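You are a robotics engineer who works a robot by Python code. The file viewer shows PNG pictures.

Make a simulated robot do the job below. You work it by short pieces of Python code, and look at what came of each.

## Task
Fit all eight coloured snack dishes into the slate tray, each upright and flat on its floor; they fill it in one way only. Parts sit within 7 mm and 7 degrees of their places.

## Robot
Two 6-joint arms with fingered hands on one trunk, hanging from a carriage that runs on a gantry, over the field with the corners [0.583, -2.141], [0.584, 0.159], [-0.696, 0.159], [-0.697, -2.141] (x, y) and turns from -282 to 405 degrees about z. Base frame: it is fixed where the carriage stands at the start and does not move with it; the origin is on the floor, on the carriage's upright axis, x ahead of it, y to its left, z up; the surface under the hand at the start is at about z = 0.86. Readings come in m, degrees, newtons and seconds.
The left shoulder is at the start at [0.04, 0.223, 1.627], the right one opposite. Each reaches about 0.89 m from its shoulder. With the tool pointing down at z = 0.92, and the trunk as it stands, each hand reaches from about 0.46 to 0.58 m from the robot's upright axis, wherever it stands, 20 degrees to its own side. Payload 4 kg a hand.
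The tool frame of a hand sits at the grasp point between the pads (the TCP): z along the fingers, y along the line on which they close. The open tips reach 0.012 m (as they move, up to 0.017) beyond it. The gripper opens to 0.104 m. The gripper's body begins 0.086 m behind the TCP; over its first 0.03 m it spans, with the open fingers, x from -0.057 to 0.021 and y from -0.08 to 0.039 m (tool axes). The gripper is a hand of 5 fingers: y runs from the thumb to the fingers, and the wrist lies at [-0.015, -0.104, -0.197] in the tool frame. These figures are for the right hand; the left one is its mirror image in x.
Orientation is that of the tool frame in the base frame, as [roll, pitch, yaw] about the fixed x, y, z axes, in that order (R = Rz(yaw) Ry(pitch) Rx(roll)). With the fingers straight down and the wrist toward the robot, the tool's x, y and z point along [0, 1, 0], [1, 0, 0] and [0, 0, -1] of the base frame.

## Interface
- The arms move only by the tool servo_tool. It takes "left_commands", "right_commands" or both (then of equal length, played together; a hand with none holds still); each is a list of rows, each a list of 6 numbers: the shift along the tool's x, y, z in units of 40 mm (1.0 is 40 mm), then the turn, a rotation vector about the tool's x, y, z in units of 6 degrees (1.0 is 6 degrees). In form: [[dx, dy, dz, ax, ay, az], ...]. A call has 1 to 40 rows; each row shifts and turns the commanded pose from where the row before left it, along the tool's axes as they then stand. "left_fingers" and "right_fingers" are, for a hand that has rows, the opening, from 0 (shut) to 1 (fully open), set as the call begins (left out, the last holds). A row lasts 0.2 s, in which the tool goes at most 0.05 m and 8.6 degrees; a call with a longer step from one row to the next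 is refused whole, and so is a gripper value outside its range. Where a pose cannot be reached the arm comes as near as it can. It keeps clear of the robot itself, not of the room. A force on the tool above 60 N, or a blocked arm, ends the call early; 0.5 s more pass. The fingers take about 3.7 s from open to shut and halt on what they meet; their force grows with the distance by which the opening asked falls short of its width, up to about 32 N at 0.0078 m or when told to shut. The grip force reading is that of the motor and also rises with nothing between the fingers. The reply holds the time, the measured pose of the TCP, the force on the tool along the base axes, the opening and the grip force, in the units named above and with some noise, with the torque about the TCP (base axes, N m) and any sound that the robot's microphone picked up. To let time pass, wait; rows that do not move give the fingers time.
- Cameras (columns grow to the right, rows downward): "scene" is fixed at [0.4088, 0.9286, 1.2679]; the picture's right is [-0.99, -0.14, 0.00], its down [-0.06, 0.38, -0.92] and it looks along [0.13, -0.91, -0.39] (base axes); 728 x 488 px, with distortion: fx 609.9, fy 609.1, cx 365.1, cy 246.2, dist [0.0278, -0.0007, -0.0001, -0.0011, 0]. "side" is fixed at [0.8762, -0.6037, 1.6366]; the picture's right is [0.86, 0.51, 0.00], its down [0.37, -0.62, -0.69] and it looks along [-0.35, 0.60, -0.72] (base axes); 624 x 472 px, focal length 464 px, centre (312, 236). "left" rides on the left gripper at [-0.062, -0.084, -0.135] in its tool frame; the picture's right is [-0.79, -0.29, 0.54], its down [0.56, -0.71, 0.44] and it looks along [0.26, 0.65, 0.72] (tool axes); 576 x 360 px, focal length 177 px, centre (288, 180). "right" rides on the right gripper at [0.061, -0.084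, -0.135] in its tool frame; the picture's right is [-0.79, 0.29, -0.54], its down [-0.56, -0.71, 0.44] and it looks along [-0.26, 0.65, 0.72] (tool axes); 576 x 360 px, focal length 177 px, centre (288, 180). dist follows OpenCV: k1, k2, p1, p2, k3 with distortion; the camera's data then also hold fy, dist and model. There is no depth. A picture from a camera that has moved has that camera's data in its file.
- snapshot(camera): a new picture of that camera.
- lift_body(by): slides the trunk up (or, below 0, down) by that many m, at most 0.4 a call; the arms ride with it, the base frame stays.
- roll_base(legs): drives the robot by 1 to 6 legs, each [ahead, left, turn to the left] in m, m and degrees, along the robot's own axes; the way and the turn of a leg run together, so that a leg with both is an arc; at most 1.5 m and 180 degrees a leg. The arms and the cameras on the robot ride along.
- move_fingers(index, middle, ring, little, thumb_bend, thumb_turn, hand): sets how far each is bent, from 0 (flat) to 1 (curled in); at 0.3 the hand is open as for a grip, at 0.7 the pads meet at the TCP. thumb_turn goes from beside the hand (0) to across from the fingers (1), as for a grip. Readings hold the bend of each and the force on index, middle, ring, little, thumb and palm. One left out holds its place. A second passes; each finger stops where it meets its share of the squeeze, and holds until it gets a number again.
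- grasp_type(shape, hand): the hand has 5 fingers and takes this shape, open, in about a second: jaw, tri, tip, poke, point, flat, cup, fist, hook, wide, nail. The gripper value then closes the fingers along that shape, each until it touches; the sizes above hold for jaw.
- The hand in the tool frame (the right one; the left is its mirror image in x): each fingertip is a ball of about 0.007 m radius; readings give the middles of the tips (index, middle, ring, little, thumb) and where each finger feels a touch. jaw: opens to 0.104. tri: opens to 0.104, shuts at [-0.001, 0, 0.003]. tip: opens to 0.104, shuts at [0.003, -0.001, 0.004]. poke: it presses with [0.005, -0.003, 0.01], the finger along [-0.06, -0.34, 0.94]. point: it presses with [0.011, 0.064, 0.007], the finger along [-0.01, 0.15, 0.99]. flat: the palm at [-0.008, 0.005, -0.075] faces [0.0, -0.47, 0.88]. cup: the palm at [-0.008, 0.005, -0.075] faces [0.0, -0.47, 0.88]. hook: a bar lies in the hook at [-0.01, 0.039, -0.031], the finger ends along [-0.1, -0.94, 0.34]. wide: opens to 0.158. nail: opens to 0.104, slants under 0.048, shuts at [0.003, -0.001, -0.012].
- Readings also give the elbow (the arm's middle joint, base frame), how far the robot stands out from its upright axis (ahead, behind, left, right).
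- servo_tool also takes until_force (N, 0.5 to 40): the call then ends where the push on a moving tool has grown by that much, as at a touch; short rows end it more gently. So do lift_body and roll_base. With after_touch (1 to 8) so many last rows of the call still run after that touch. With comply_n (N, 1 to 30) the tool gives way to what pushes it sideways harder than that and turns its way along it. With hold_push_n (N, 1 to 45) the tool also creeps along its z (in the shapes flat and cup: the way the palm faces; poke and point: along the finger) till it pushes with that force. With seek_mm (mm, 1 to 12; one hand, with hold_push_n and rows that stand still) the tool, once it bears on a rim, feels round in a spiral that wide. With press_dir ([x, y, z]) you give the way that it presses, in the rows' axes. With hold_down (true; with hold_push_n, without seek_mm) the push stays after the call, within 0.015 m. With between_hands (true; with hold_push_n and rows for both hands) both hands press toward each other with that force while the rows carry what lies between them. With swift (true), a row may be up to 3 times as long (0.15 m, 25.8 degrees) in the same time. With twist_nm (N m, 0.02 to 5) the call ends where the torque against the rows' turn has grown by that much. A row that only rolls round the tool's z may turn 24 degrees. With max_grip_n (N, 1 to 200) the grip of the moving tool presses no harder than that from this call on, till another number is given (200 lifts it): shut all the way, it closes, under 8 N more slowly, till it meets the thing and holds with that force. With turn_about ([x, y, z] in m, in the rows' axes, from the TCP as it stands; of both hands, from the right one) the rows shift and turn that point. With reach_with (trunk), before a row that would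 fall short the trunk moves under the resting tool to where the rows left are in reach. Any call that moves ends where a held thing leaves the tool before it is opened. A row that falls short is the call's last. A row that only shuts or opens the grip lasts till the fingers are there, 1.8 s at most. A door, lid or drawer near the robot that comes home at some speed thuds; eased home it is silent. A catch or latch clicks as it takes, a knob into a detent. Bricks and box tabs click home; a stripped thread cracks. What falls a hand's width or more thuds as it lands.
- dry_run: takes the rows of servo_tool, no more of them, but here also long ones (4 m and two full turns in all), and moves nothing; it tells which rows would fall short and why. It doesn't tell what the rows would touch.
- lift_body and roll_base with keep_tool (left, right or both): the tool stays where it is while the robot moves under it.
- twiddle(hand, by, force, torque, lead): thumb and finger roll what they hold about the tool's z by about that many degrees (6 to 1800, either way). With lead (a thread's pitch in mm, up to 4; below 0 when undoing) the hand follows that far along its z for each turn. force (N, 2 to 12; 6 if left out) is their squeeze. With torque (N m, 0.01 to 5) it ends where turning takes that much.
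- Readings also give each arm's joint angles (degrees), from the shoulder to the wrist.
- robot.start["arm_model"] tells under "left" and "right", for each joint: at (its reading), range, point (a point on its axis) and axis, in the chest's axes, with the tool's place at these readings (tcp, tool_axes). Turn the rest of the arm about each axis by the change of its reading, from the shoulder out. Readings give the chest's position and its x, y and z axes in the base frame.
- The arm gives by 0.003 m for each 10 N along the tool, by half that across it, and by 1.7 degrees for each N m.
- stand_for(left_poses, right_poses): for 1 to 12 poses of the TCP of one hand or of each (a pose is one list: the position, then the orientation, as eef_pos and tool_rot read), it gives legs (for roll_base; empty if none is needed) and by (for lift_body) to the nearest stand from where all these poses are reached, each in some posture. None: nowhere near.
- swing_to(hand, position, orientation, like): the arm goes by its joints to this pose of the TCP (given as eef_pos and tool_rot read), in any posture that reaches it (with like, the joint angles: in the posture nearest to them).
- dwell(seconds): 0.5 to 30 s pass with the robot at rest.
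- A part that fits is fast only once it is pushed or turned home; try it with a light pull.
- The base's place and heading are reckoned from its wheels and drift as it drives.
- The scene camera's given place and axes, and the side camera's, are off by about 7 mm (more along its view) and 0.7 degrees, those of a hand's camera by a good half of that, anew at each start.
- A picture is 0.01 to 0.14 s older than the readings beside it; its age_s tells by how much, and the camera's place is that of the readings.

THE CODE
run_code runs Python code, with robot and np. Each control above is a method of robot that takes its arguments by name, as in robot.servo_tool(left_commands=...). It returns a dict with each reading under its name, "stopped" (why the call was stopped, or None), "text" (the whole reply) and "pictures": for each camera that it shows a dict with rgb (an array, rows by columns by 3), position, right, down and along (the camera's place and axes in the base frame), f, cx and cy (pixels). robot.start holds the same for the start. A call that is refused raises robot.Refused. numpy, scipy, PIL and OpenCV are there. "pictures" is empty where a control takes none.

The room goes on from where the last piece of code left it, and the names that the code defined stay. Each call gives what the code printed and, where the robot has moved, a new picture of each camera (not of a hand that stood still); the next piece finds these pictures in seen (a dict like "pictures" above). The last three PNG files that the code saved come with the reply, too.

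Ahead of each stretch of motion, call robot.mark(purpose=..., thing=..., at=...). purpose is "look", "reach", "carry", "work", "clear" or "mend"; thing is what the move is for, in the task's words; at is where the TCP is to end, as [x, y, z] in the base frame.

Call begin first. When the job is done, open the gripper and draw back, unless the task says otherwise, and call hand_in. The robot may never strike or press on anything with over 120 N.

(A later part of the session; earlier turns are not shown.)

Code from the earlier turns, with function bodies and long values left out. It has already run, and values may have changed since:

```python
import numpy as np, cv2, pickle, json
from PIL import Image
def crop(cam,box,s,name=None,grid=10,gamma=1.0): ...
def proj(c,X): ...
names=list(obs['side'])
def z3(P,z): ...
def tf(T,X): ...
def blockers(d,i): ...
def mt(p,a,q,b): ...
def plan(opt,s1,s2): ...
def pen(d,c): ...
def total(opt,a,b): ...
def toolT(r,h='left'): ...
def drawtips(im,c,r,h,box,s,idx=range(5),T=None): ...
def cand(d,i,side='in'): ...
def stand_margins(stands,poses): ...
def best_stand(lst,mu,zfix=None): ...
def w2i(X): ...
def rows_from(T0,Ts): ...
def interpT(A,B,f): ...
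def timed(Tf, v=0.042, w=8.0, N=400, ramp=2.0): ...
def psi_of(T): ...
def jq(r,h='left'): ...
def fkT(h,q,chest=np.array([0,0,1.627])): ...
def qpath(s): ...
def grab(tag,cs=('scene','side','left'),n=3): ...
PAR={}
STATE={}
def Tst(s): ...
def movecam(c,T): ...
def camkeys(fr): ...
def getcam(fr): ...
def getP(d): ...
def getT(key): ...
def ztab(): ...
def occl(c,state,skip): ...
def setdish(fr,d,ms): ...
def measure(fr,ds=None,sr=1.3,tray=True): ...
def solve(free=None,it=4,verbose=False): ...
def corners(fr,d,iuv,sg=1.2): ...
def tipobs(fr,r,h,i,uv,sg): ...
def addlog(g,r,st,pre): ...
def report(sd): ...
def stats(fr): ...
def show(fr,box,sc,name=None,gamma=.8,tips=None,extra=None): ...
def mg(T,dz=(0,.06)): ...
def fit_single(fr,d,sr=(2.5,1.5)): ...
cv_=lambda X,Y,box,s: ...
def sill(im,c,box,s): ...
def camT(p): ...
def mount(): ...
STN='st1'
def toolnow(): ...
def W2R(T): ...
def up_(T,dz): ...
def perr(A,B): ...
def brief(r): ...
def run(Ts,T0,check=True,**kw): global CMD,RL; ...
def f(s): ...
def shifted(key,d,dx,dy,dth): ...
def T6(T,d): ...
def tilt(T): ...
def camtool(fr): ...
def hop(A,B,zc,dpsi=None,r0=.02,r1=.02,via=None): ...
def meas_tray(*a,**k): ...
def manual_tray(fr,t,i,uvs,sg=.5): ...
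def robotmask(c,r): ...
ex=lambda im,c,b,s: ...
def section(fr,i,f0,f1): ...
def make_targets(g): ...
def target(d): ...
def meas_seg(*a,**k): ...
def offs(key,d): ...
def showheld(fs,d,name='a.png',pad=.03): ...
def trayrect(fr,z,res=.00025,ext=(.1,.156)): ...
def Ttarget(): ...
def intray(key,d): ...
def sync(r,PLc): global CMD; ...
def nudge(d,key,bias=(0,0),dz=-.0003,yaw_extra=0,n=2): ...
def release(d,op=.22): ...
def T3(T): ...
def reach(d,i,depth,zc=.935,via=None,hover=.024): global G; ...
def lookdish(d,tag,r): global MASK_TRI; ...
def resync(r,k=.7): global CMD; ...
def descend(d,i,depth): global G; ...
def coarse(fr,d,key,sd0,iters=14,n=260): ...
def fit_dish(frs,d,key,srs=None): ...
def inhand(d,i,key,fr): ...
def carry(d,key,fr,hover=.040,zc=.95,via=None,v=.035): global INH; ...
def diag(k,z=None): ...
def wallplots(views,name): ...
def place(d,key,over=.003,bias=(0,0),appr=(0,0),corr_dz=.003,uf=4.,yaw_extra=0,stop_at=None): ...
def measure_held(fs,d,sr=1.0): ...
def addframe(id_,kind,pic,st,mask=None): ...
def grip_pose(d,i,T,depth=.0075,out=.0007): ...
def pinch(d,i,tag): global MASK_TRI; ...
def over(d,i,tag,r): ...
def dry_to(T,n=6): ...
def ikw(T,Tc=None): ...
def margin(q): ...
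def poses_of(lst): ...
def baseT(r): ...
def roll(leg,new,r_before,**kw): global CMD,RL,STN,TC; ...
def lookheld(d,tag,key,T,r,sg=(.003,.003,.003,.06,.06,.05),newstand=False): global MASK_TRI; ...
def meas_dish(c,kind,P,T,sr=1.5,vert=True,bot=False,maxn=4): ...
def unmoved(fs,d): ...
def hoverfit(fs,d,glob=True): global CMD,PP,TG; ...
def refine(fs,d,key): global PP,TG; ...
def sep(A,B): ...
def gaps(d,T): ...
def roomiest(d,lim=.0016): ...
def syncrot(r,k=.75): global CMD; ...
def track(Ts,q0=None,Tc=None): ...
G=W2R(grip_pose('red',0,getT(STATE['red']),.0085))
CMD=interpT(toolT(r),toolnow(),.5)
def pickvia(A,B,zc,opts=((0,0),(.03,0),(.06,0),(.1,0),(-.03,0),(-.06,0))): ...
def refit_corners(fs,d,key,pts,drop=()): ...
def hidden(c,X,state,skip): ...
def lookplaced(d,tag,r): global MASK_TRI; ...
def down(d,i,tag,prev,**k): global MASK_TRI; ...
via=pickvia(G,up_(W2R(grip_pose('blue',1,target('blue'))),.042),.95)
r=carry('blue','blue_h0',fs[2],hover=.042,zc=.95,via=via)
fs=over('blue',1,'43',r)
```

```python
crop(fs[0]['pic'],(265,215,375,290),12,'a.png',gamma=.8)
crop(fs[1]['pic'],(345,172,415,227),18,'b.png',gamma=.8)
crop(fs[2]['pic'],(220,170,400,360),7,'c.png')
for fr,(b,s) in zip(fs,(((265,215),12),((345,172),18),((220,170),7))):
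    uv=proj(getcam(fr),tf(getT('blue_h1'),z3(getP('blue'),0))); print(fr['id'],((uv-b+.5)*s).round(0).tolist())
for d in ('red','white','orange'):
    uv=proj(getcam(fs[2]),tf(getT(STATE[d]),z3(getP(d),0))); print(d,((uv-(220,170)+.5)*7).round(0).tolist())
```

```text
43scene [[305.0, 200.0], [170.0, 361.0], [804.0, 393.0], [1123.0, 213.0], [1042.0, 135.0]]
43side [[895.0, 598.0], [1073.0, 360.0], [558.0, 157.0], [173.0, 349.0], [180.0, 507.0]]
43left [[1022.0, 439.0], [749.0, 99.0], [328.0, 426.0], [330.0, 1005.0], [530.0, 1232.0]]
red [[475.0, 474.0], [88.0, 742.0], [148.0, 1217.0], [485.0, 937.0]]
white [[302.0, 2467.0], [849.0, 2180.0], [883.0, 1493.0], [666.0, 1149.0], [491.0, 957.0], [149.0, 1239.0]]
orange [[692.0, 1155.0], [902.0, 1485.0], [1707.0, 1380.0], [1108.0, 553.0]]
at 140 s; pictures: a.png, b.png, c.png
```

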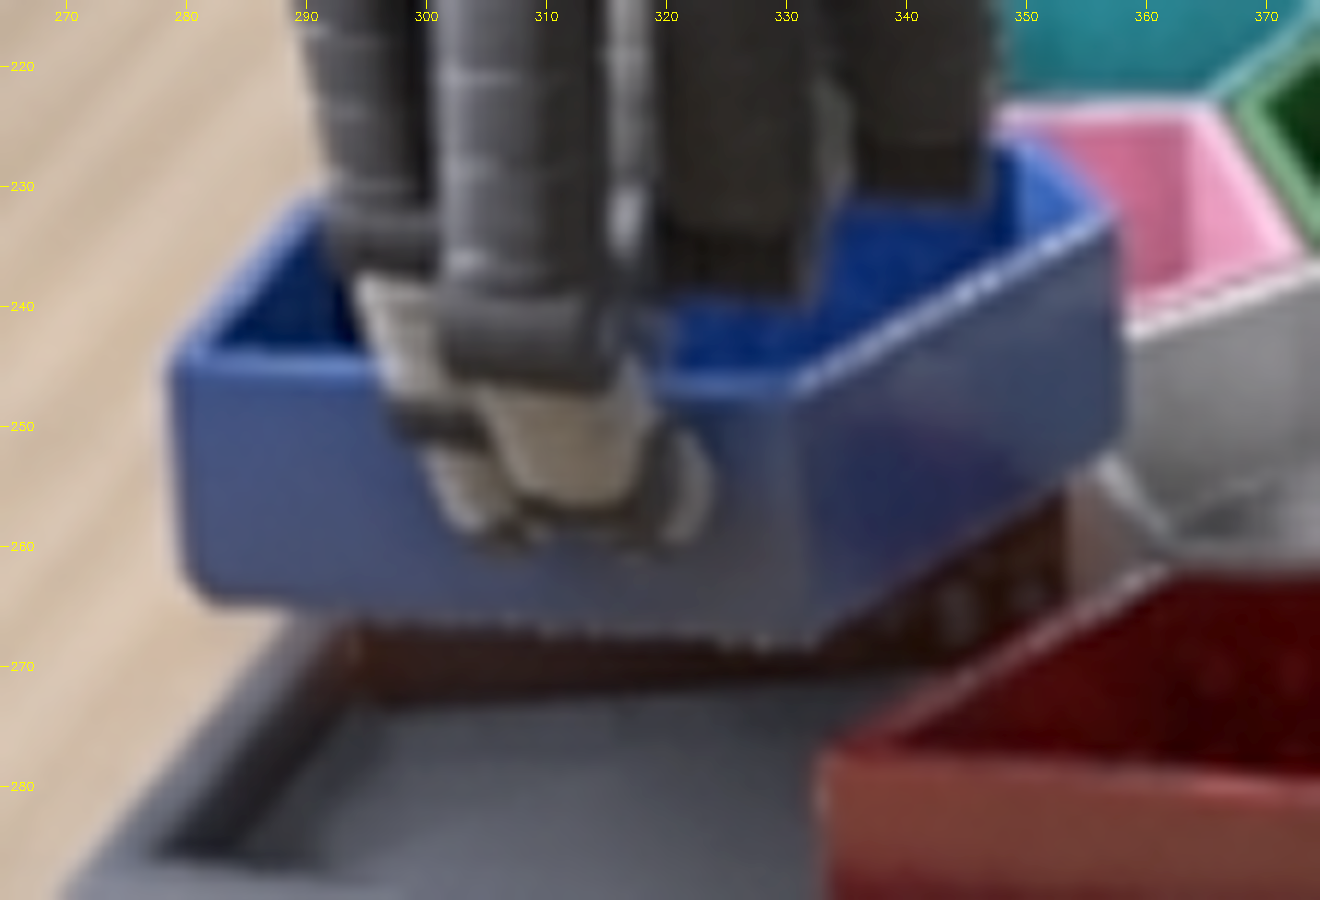

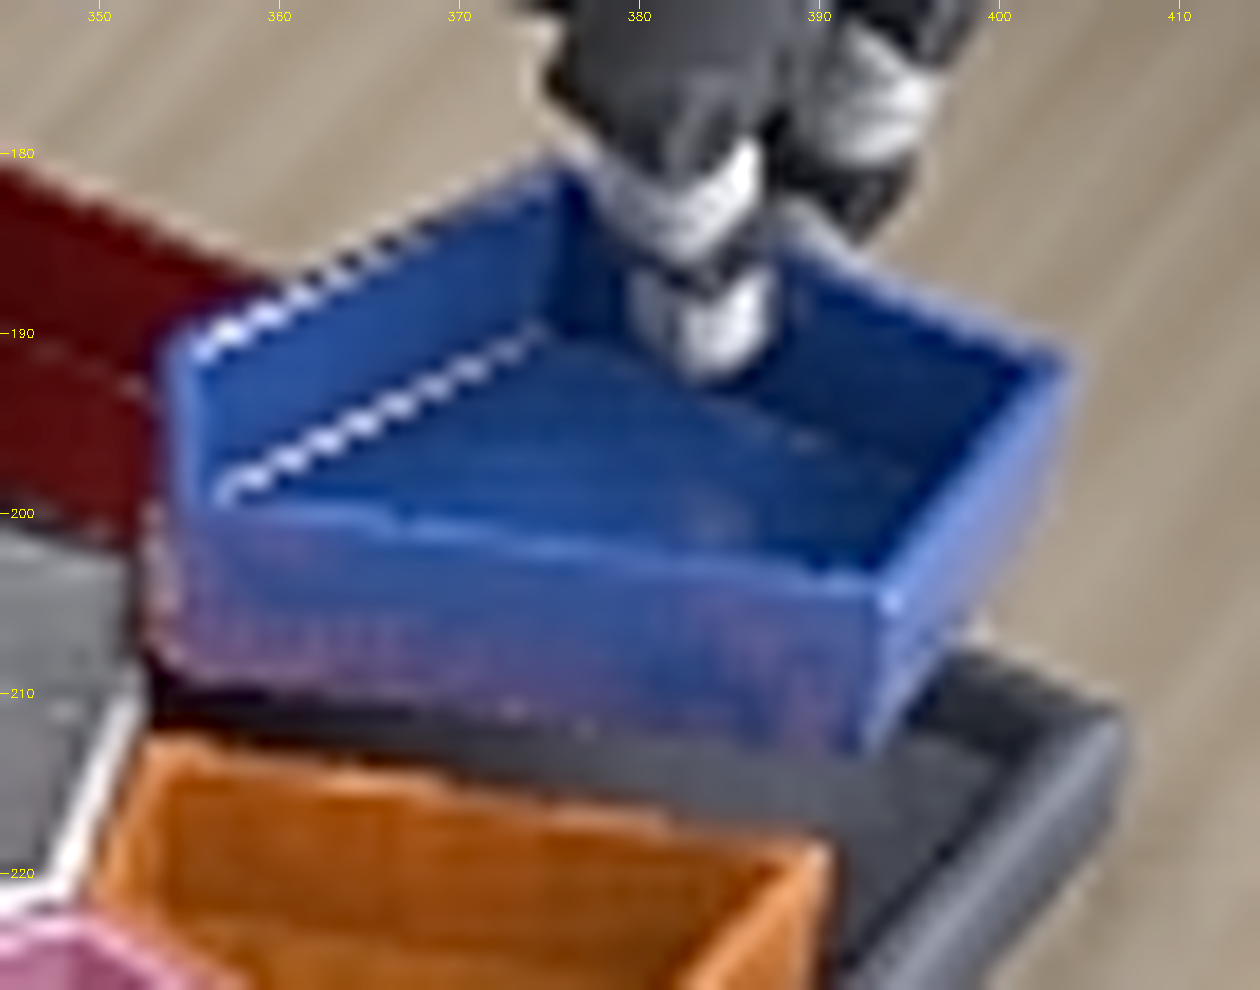

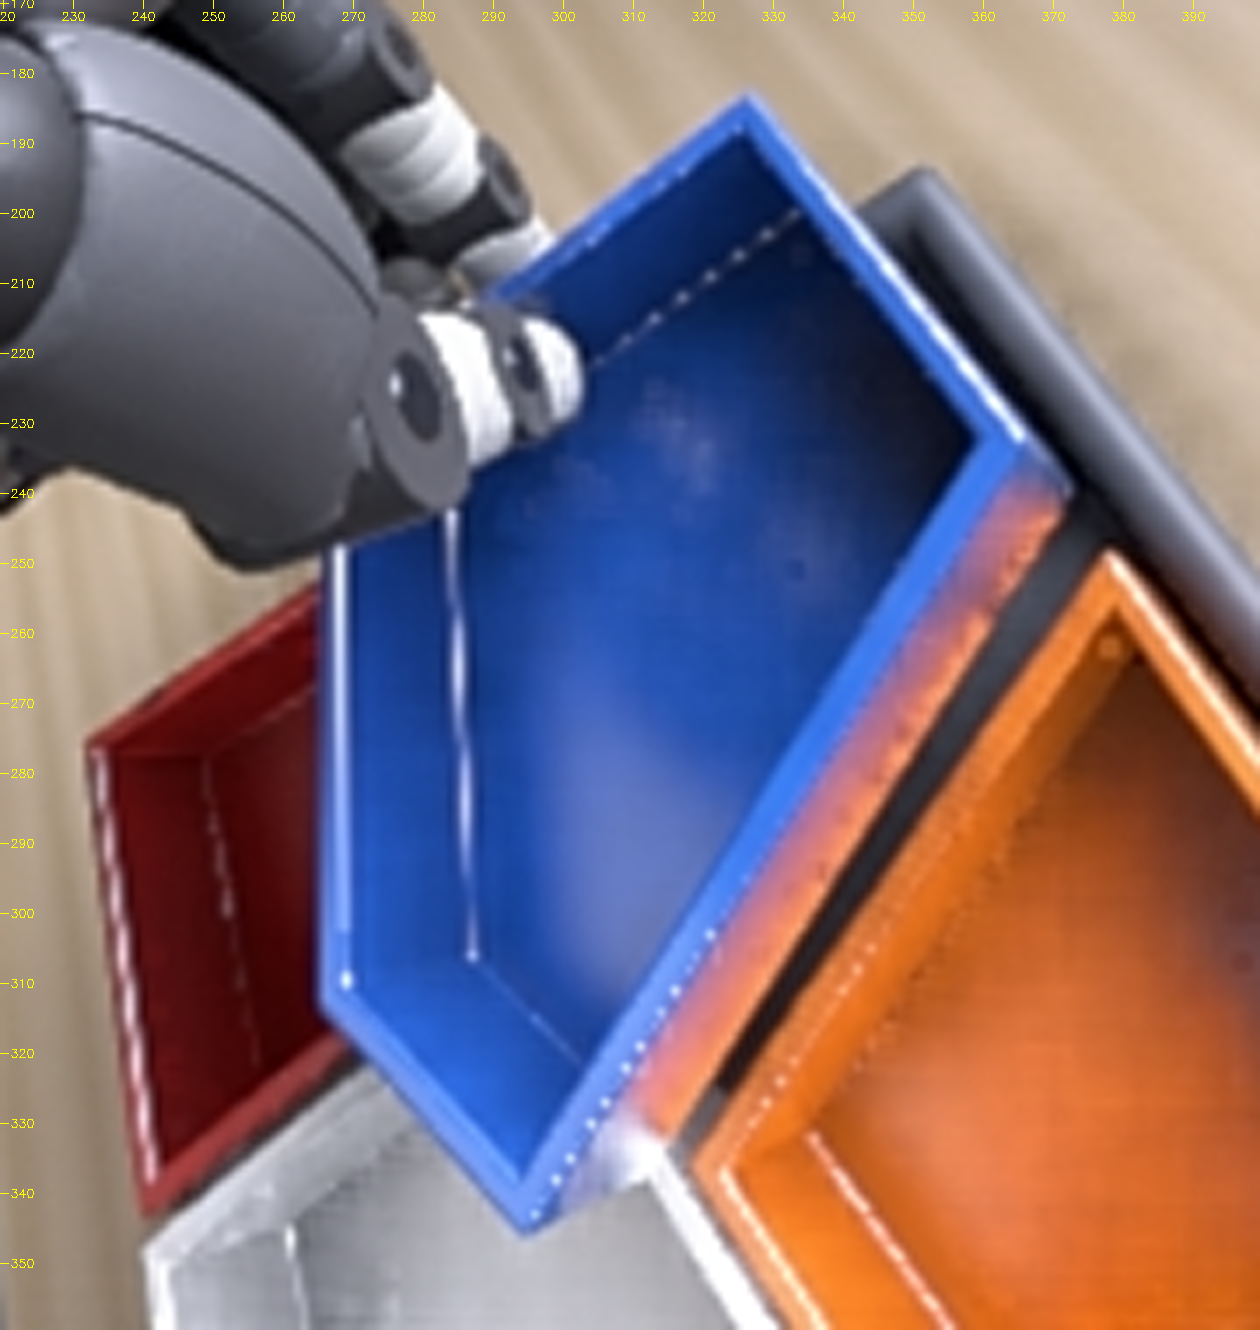

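```python
old=PAR['blue_h1'].copy()
sc=[(i,cv_(X,Y,(265,215),12)) for i,(X,Y) in enumerate([(298,200),(165,364),(803,396),(1121,212),(1036,133)])]
sd_=[(i,cv_(X,Y,(345,172),18)) for i,(X,Y) in enumerate([(893,600),(1077,355),(556,150),(163,340),(175,508)])]
lf_=[(i,cv_(X,Y,(220,170),7)) for i,(X,Y) in [(0,(1028,438)),(1,(749,89)),(3,(320,1008)),(4,(527,1239))]]
refit_corners(fs,'blue','blue_h1',[sc,sd_,lf_])
print(((PAR['blue_h1']-old)*1000).round(1)); inhand('blue',1,'blue_h1',fs[2])
T=target('blue').copy(); T[:2,3]+=[-.0008,-.001]; print(gaps('blue',T))
```

```text
dxyz mm [ 0.1 -2.6 41.5] tilt [1.1 1.2] yaw 3.3
{('43scene', 'blue', 'cor'): [1.9, -0.1, 1.2, -0.5, 0.2, -1.4, 0.2, -0.6, 1.3, -0.6], ('43side', 'blue', 'cor'): [0.9, -0.3, -0.7, 1.3, 0.6, 1.5, 2.4, 1.6, 1.4, -0.6], ('43left', 'blue', 'cor'): [-1.6, -0.0, 0.4, 2.9, 3.0, -0.8, 0.7, -1.8]}
dxyz mm [ 0.1 -2.6 41.4] tilt [1.1 1. ] yaw 3.2
dxyz mm [ 0.1 -2.5 41.4] tilt [1.1 1. ] yaw 3.2
43scene {'blue': (17, 0.6)}
43side {'blue': (13, 0.6)}
43left {'white': (4, 1.5), 'orange': (7, 0.8), 'red': (8, 1.8), 'tray': (2, 0.5)}
[ 0.2  0.1  0.  -2.6  0.7  0.8]
rim point in tool [-0.2 -2.5 -5.5] [-1.1  1.3 -6. ]
{'+x': 1.61, '+y': 2.03, 'white': 1.92, 'orange': 3.23, 'red': 2.51}
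at 140 s; pictures: a.png
```

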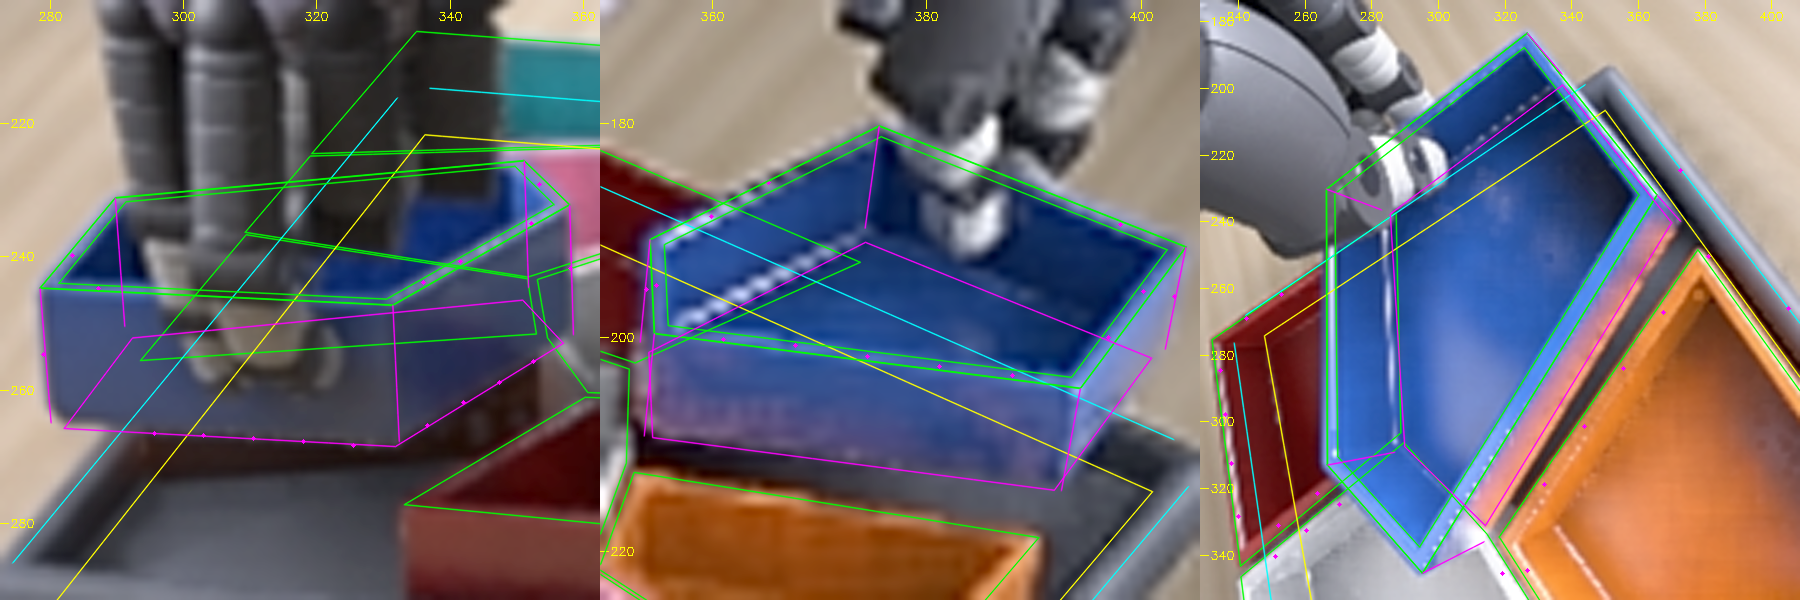

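```python
r,fs=down('blue',1,'44',fs[2],appr=(0,0),bias=(-.0010,-.0009))
```

```text
{'stopped': "stopped in row 15 (left hand): the force on the tool changed by as much as was asked; the commanded pose now lies on the row's line, as far along as the tool got", 'time_s': 143.5, 'eef_pos': [0.5979, 0.2142, 0.894], 'wrist_force': [-0.6, 0.7, -0.4], 'ft_torque': [0.04, 0.0, -0.01], 'opening': 0.0, 'gripper_force': 28.7, 'finger forces': [16.2, 12.5, 0.1, 0.0, 28.5, 0.1]} chest z 1.5195 tips [[-0.0059, 0.0043, 0.0037], [0.0101, 0.0038, 0.0025], [-0.0005, -0.0094, 0.0022]]
['left_touch: [[-0.0064, 0.0005, 0.0037], [0.0103, -0.0012, 0.0027], -, -, [0.0002, -0.0051, 0.0017]]', "stopped in row 15 (left hand): the force on the tool changed by as much as was asked; the commanded pose now lies on the row's line, as far along as the tool got"]
  reading vs aim [ 0.  -1.6  2.5] [ 0.27 -0.17 -0.07]
  vs place [ 0.  -1.6 -0.5] [ 0.27 -0.17 -0.07] [ 0.8 -1.1 -0.6] [ 0.16 -0.11  0.13]
44scene {'blue': (3, 0.7)}
44side {'blue': (5, 1.0)}
44left {'white': (4, 0.8), 'orange': (1, 2.7), 'red': (9, 2.8), 'tray': (2, 1.4), 'blue': (13, 0.4)}
dxyz mm [ 0.7 -0.7 -0.6] tilt [ 0.1 -0. ] yaw -0.1
rim point in tool [-1.6 -2.8 -6.9] [-0.9  1.4 -6. ]
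[[ 84.9  86.4  -0.6]
 [ 85.  138.6  -0.5]
 [ 11.6 138.7  -0.5]
 [-12.9  78.9  -0.6]
 [  2.1  53.4  -0.7]] {'+x': 0.04, '+y': 1.54, 'white': 3.4, 'orange': 3.02, 'red': 3.66}
at 144 s; pictures: scene, left, side, a.png
```

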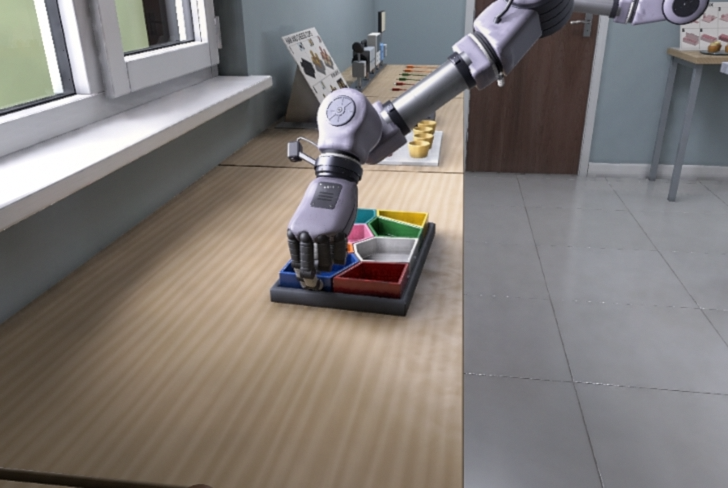

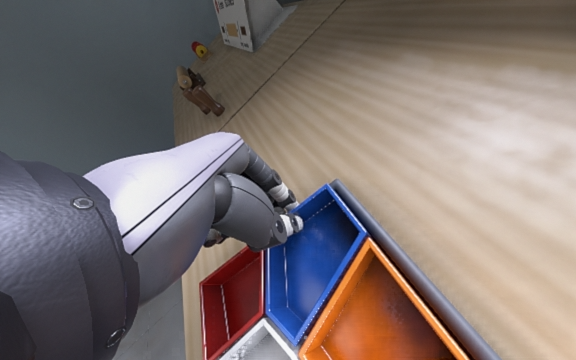

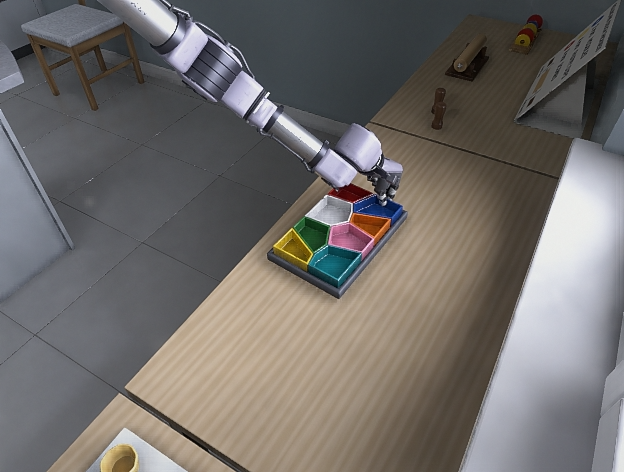

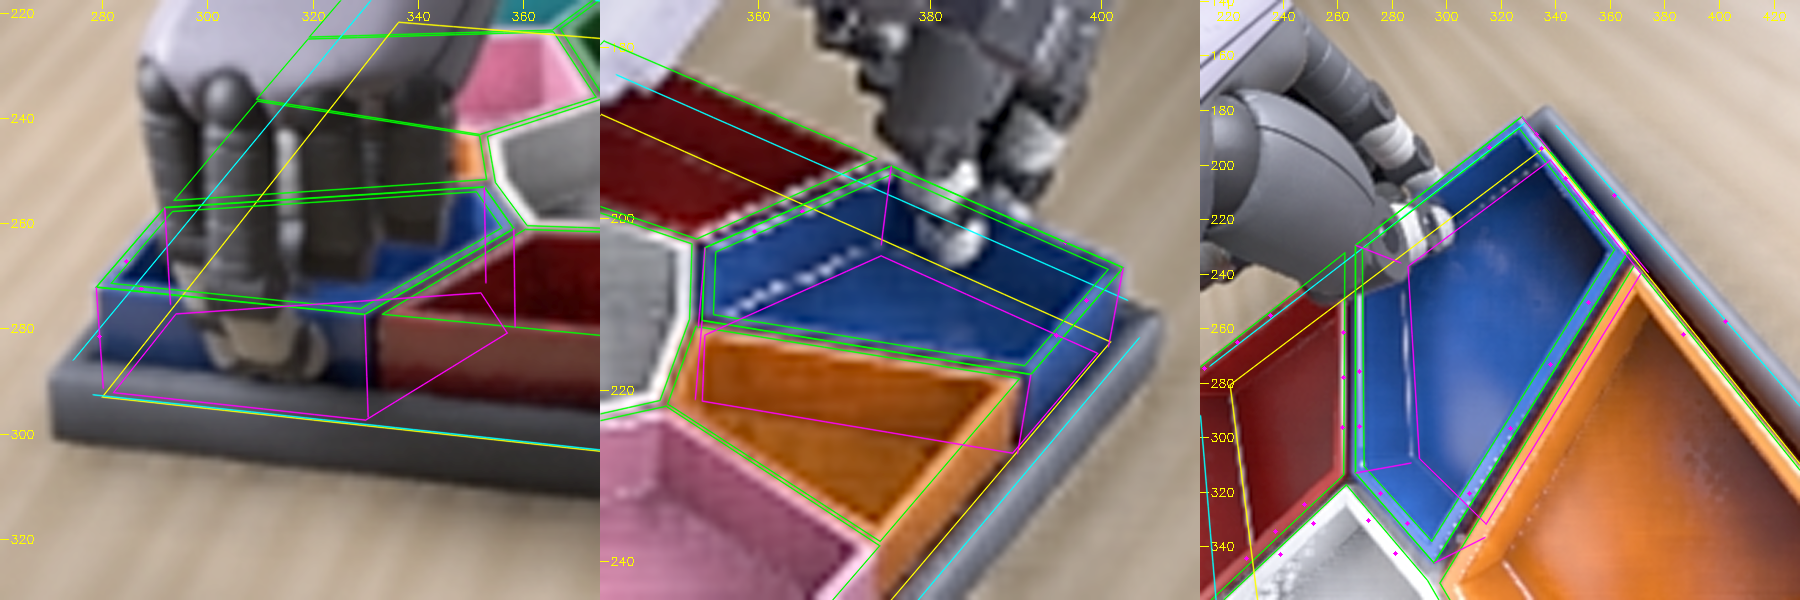

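```python
r=release('blue'); fs=lookplaced('blue','45',r)
```

```text
{'stopped': None, 'time_s': 145.1, 'eef_pos': [0.5979, 0.214, 0.8941], 'wrist_force': [0.4, -0.9, 0.4], 'ft_torque': [-0.02, 0.02, 0.01], 'opening': 0.0218, 'gripper_force': 0.0, 'finger forces': [0.1, 0.0, 0.1, 0.0, 0.0, 0.0]} chest z 1.5195 tips [[-0.0069, 0.019, 0.0041], [0.01, 0.0179, 0.0037], [-0.0014, -0.0188, 0.0023]]
['left_mean force: [-0.09, 0.51, -0.23]', 'right_mean force: [0.05, 0.05, 0.23]']
  reading vs aim [ 0.  -1.8  0.2] [ 0.29 -0.07  0.03]
45scene {'blue': (1, 0.7)}
45side {'blue': (3, 1.0)}
45left {'white': (4, 0.5), 'orange': (7, 0.7), 'red': (6, 2.6), 'tray': (2, 0.4), 'blue': (13, 0.4)}
dxyz mm [ 1.5 -1.2  0. ] tilt [0. 0.] yaw -0.1
at 145 s; pictures: scene, left, side
```

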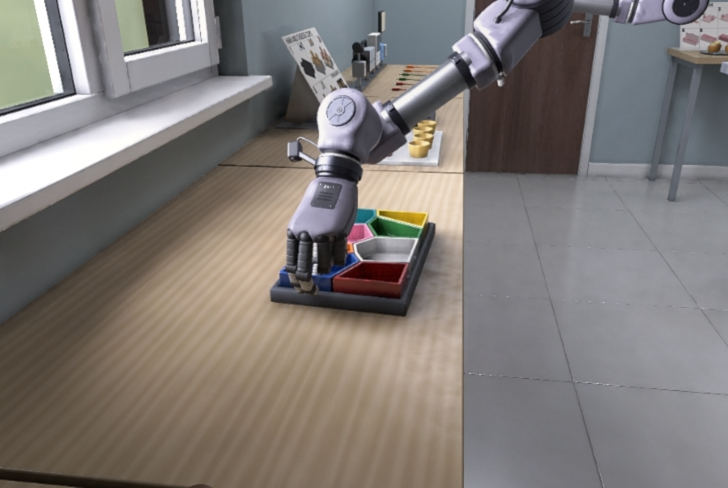

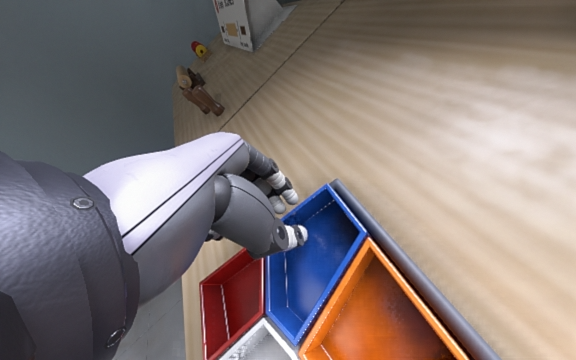

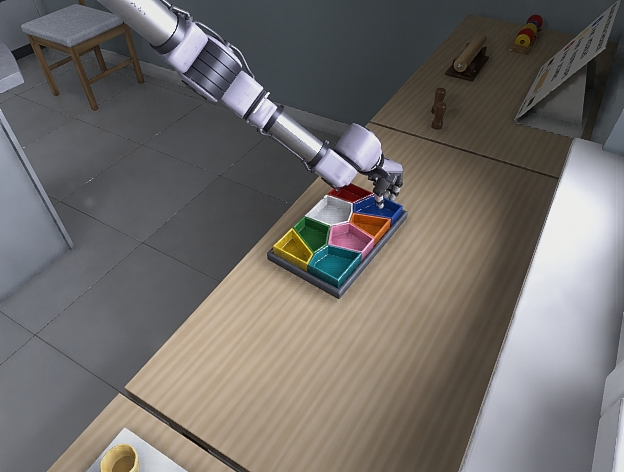

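```python
T0=CMD.copy(); p0=T0[:3,3]; pe=p0+np.array([-.08,-.05,.16])
def f(s):
    P=[p0,p0+[0,0,.09],p0+[0,0,.13],pe]; T=T0.copy(); T[:3,3]=(1-s)**3*P[0]+3*s*(1-s)**2*P[1]+3*s*s*(1-s)*P[2]+s**3*P[3]; return T
Ts=timed(f,v=.025); t=track(Ts); print(len(Ts),t[:,6].max(),t[:,7].min(),margin(np.radians(t[:,:6])).min())
assert t[:,6].max()<.5 and t[:,7].min()>10
robot.mark(purpose='clear',thing='blue snack dish',at=pe.round(4).tolist())
r=run(Ts,T0,left_fingers=.8)
```

```text
11 88.51129583091122 5.3160093411511795 3.5366889413755658
Traceback (most recent call last):
  File "code81", line 5, in <module>
    assert t[:,6].max()<.5 and t[:,7].min()>10
           ^^^^^^^^^^^^^^^^^^^^^^^^^^^^^^^^^^^
AssertionError
at 145 s; pictures: none, as the robot has not moved
```

```python
print(t.round(1))
def mkf(dp):
    pe=p0+np.array(dp)
    def f(s):
        P=[p0,p0+[0,0,dp[2]*.6],p0+[0,0,dp[2]*.85],pe]; T=T0.copy(); T[:3,3]=(1-s)**3*P[0]+3*s*(1-s)**2*P[1]+3*s*s*(1-s)*P[2]+s**3*P[3]; return T
    return f
for dp in [(0,0,.12),(0,0,.16),(-.05,0,.12),(0,-.06,.12),(.03,-.08,.14),(-.05,-.08,.12),(.05,0,.14)]:
    Ts=timed(mkf(dp),v=.025); t=track(Ts); print(dp,len(Ts),t[:,6].max().round(1),t[:,7].min().round(1),margin(np.radians(t[:,:6])).min().round(1),robot.dry_run(left_commands=rows_from(T0,Ts))['text'][:60])
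```

```text
[[ -3.2  38.9  48.3   4.  -48.7  95.5   0.   27.8  78.5]
 [ -6.9  41.1  54.9   6.5 -52.4  96.6   0.   31.   78.5]
 [-11.4  44.3  62.5   9.8 -56.5  98.5   0.   33.1  78.5]
 [-16.1  48.1  69.6  13.1 -59.8 101.2   0.   33.   78.5]
 [-21.8  52.6  76.6  16.8 -62.4 105.3   0.   30.5  78.5]
 [-29.3  58.5  83.8  20.6 -63.6 111.9   0.   25.   78.5]
 [-40.3  67.   91.2  24.7 -62.1 122.6   0.   15.8  78.5]
 [-62.   85.9  98.   29.5 -52.9 146.3  12.8   5.3  78.5]
 [-61.7  85.8 105.2  30.9 -56.3 146.   60.5   5.8  78.5]
 [-62.   84.9 109.6  30.9 -59.3 146.7  81.9   5.3  78.5]
 [-62.5  84.9 111.   30.8 -60.  147.3  88.5   5.5  78.5]]
(0, 0, 0.12) 7 0.0 24.9 27.8 every row is in reach
left fingertips at the last pose, as n
(0, 0, 0.16) 9 0.0 7.4 23.4 every row is in reach
left fingertips at the last pose, as n
(-0.05, 0, 0.12) 8 0.0 13.4 18.5 every row is in reach
left fingertips at the last pose, as n
(0, -0.06, 0.12) 8 0.0 27.3 27.9 every row is in reach
left fingertips at the last pose, as n
(0.03, -0.08, 0.14) 10 0.0 27.4 27.8 every row is in reach
left fingertips at the last pose, as n
(-0.05, -0.08, 0.12) 10 0.0 19.7 27.0 every row is in reach
left fingertips at the last pose, as n
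(0.05, 0, 0.14) 9 0.0 26.8 27.8 every row is in reach
left fingertips at the last pose, as n
at 145 s; pictures: scene, side
```

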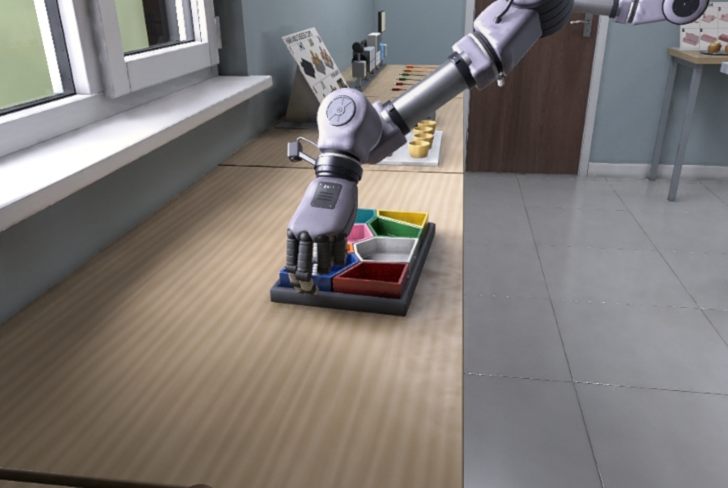

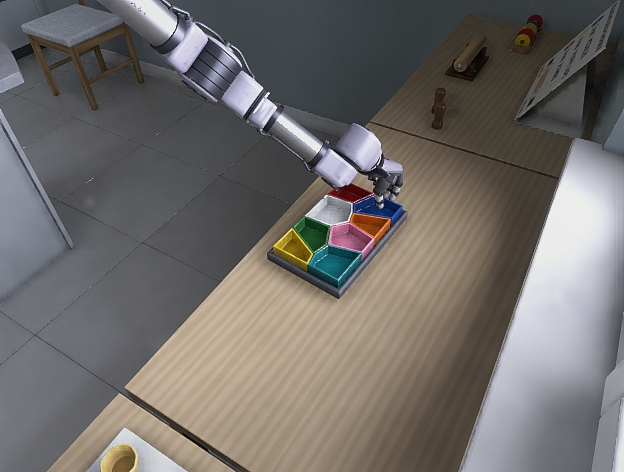

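```python
dp=(0,-.03,.135); Ts=timed(mkf(dp),v=.022); t=track(Ts); print(len(Ts),t[:,6].max().round(1),t[:,7].min().round(1))
assert t[:,6].max()<.5 and t[:,7].min()>12
robot.mark(purpose='clear',thing='blue snack dish',at=(p0+dp).round(4).tolist())
r=run(Ts,T0,left_fingers=.7)
g=grab('final'); fs=addlog(g,r,STN,'46')
show(fs[0],(260,195,445,320),7,'a.png'); show(fs[1],(260,175,415,300),8,'b.png'); crop(fs[2]['pic'],(200,180,460,360),5,'c.png')
for d in names: print(d,STATE[d],*offs(STATE[d],d))
```

```text
9 0.0 21.4
{'stopped': None, 'time_s': 147.4, 'eef_pos': [0.5984, 0.1852, 1.0284], 'wrist_force': [-0.7, 0.1, 0.6], 'ft_torque': [0.03, 0.0, 0.0], 'opening': 0.07, 'gripper_force': 0.0, 'finger forces': [0.0, 0.1, 0.0, 0.1, 0.1, 0.0]} chest z 1.5195 tips [[-0.0095, 0.043, 0.0039], [0.01, 0.0443, 0.0041], [-0.0009, -0.044, 0.0029]]
  reading vs aim [ 0.5 -0.6 -0.5] [ 0.29 -0.07  0.03]
yellow yellow_t0 dxyz mm [1.6 0.4 0. ] tilt [0. 0.] yaw 0.3
teal teal_t0 dxyz mm [0.5 2.1 0. ] tilt [0. 0.] yaw -0.1
green green_t0 dxyz mm [1.1 0.3 0. ] tilt [0. 0.] yaw -0.4
white white_t0 dxyz mm [ 0.1 -0.6  0. ] tilt [0. 0.] yaw 0.3
pink pink_t0 dxyz mm [0.4 0.6 0. ] tilt [0. 0.] yaw -0.1
blue blue_t0 dxyz mm [ 1.5 -1.2  0. ] tilt [0. 0.] yaw -0.1
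orange orange_t0 dxyz mm [-0.4 -1.2  0. ] tilt [0. 0.] yaw 0.2
red red_t0 dxyz mm [-0.4 -1.1  0. ] tilt [0. 0.] yaw 0.5
at 147 s; pictures: scene, left, side, a.png, b.png, c.png
```

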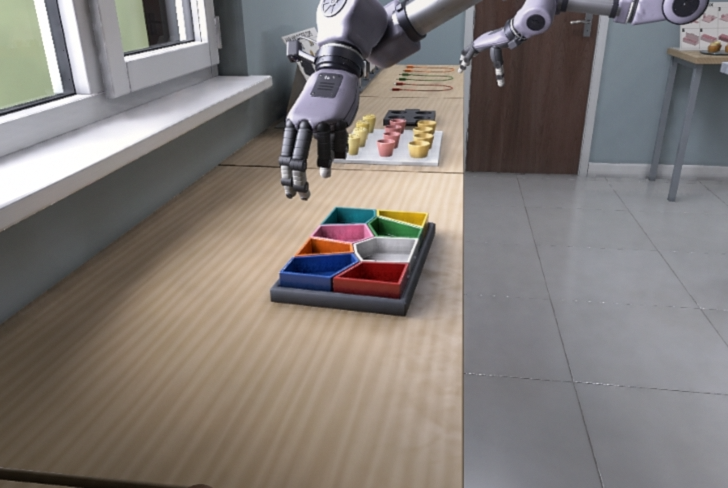

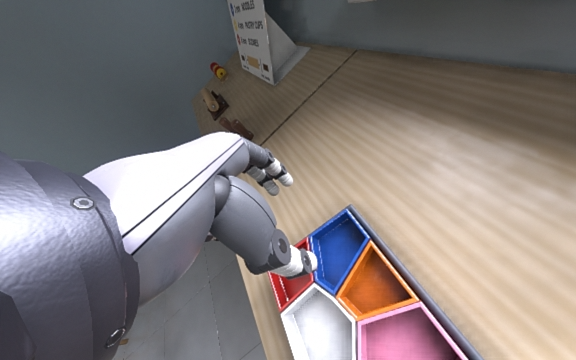

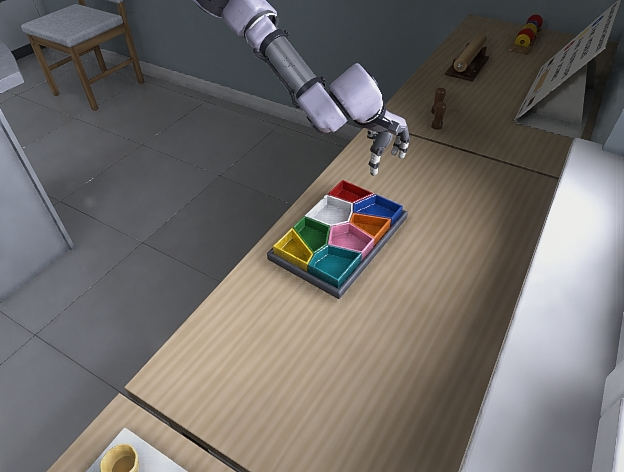

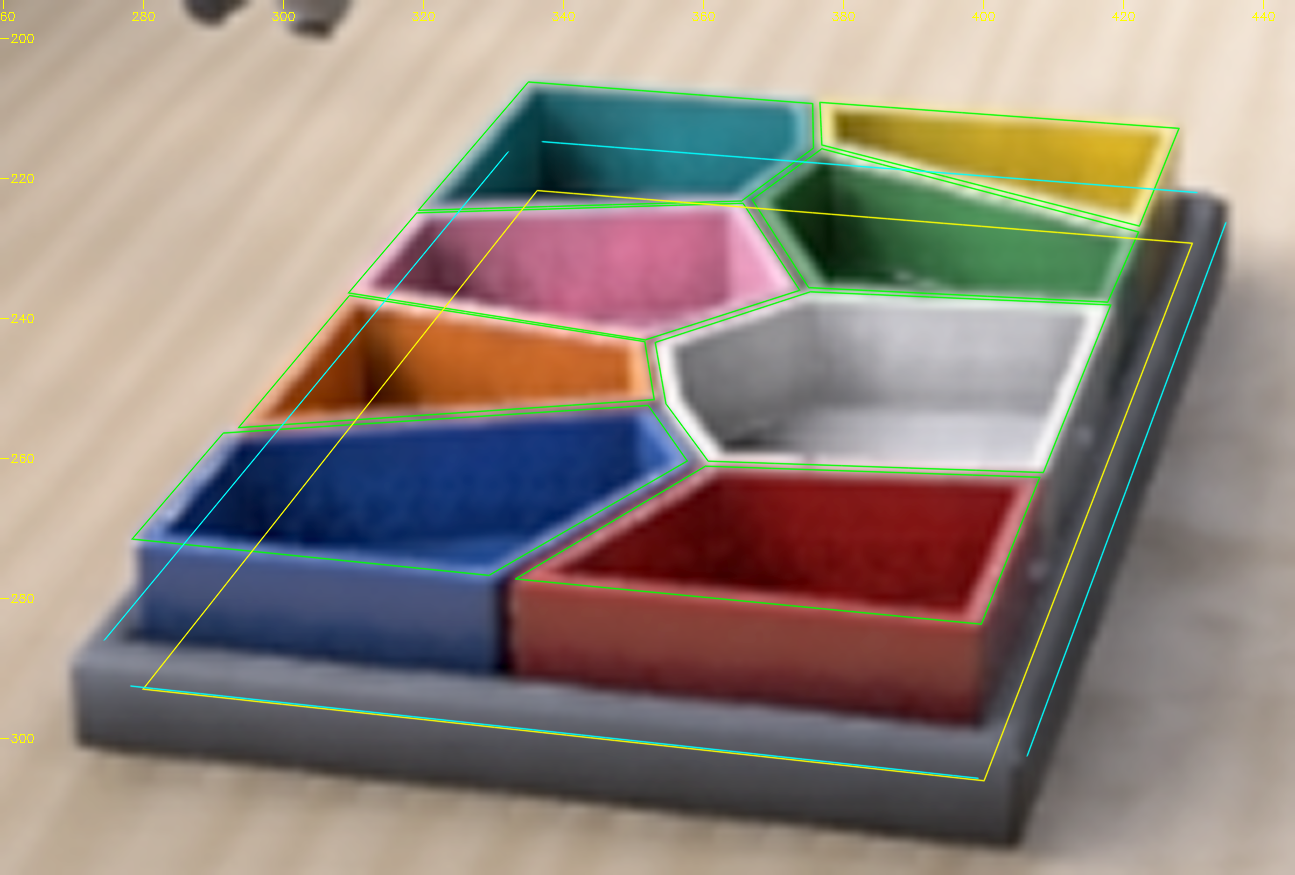

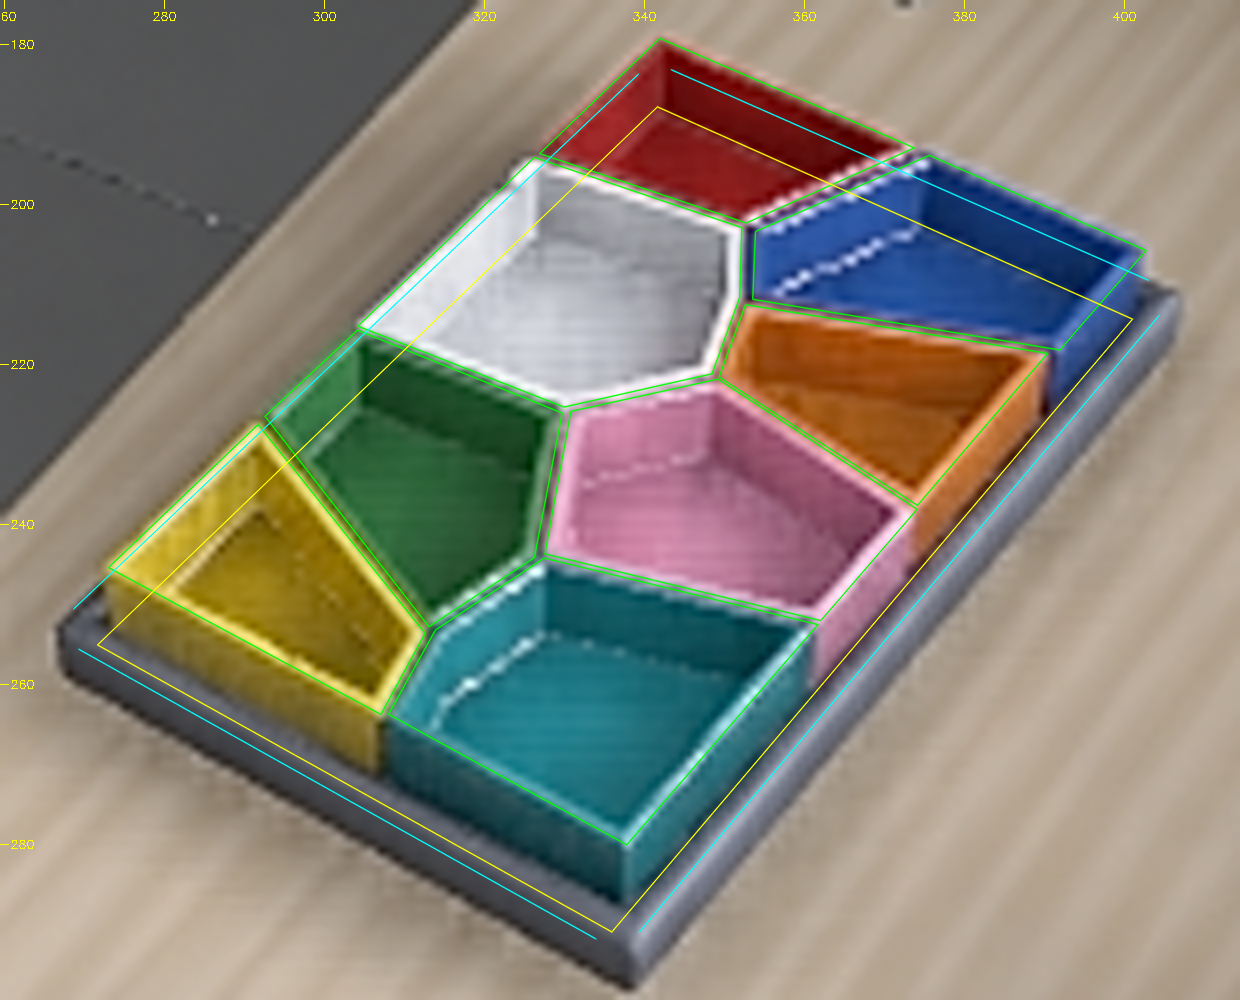

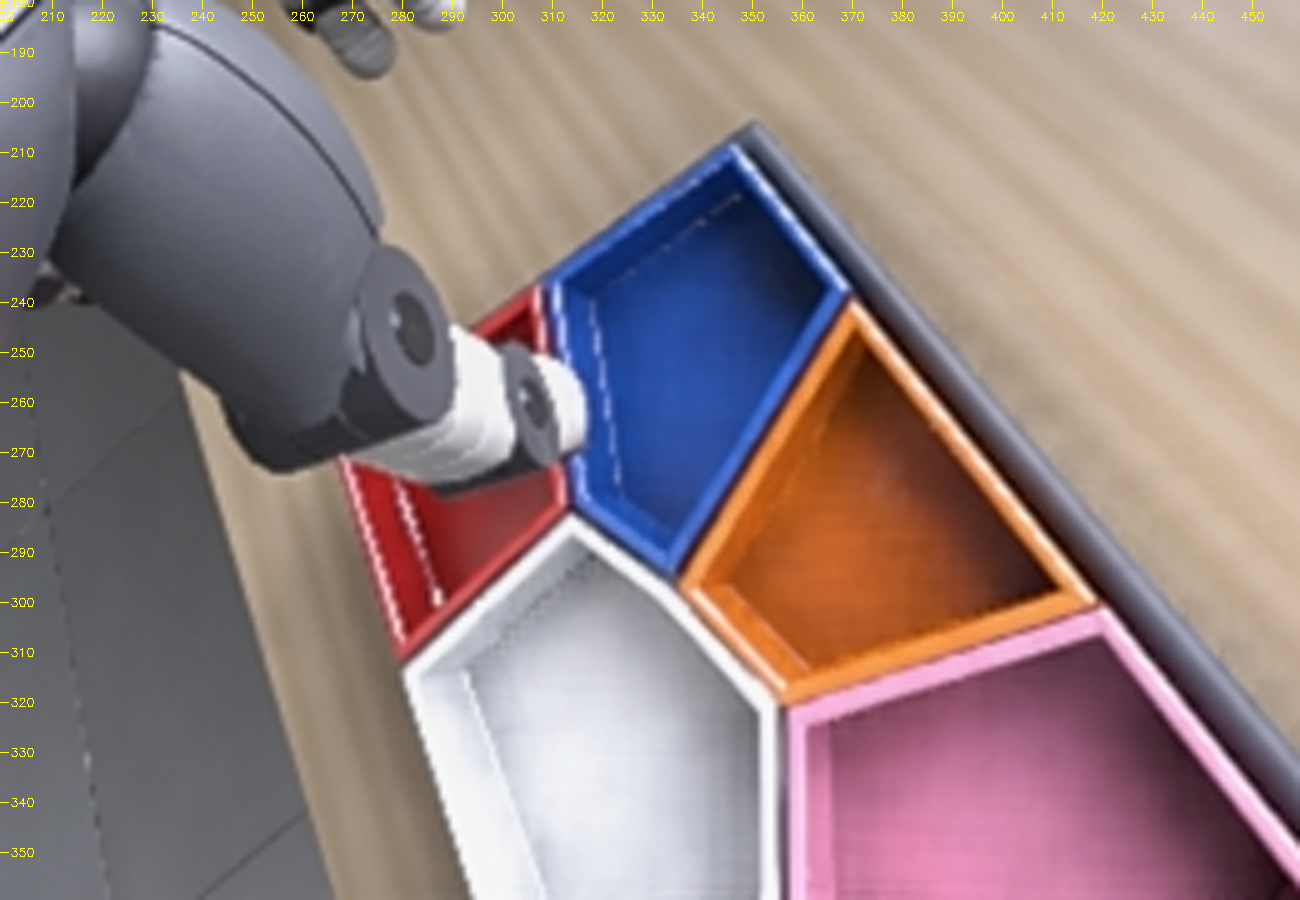

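```python
P0=robot.start['pictures']
for c,n,fr in (('scene','a.png',fs[0]),('side','b.png',fs[1])):
    a=np.array(P0[c]['rgb']).astype(np.uint8); b=np.array(fr['pic']['rgb']).astype(np.uint8)
    Image.fromarray(np.hstack([a,b])).save(n)
```

```text
at 147 s; pictures: a.png, b.png
```

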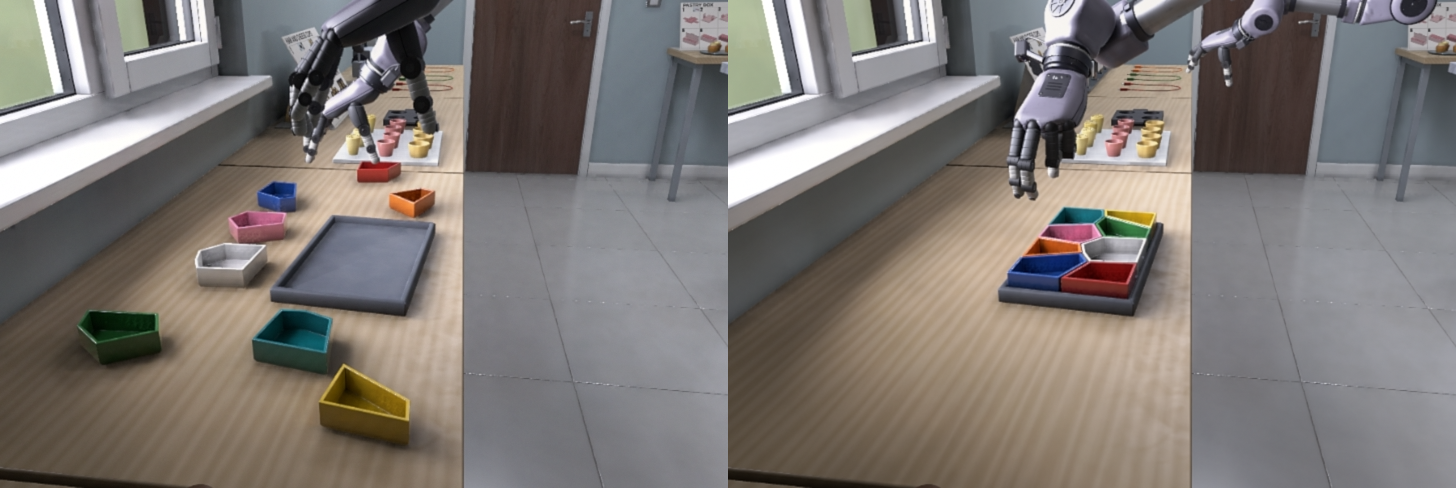

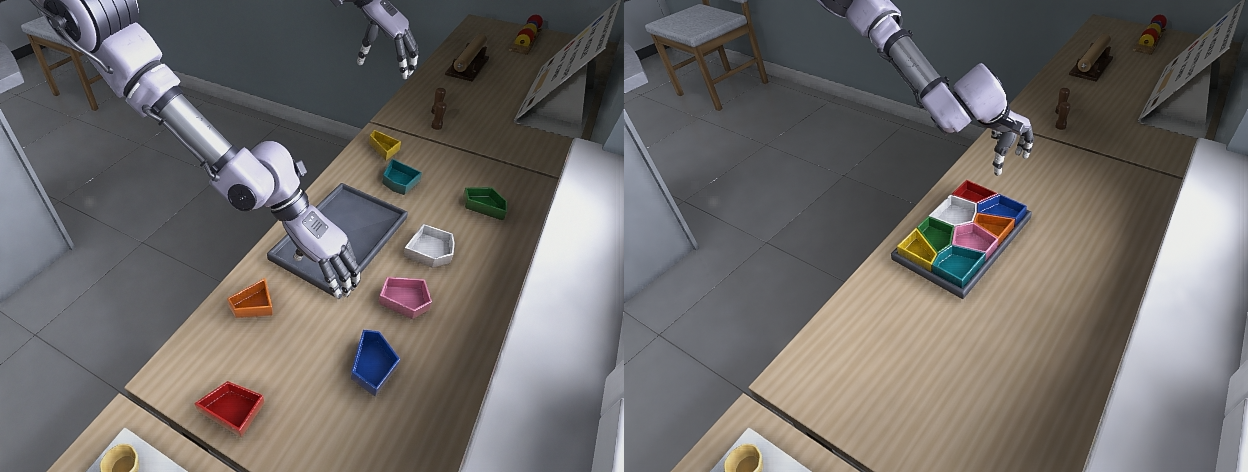

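Request:
hand_in()

```text
Handed in.
```

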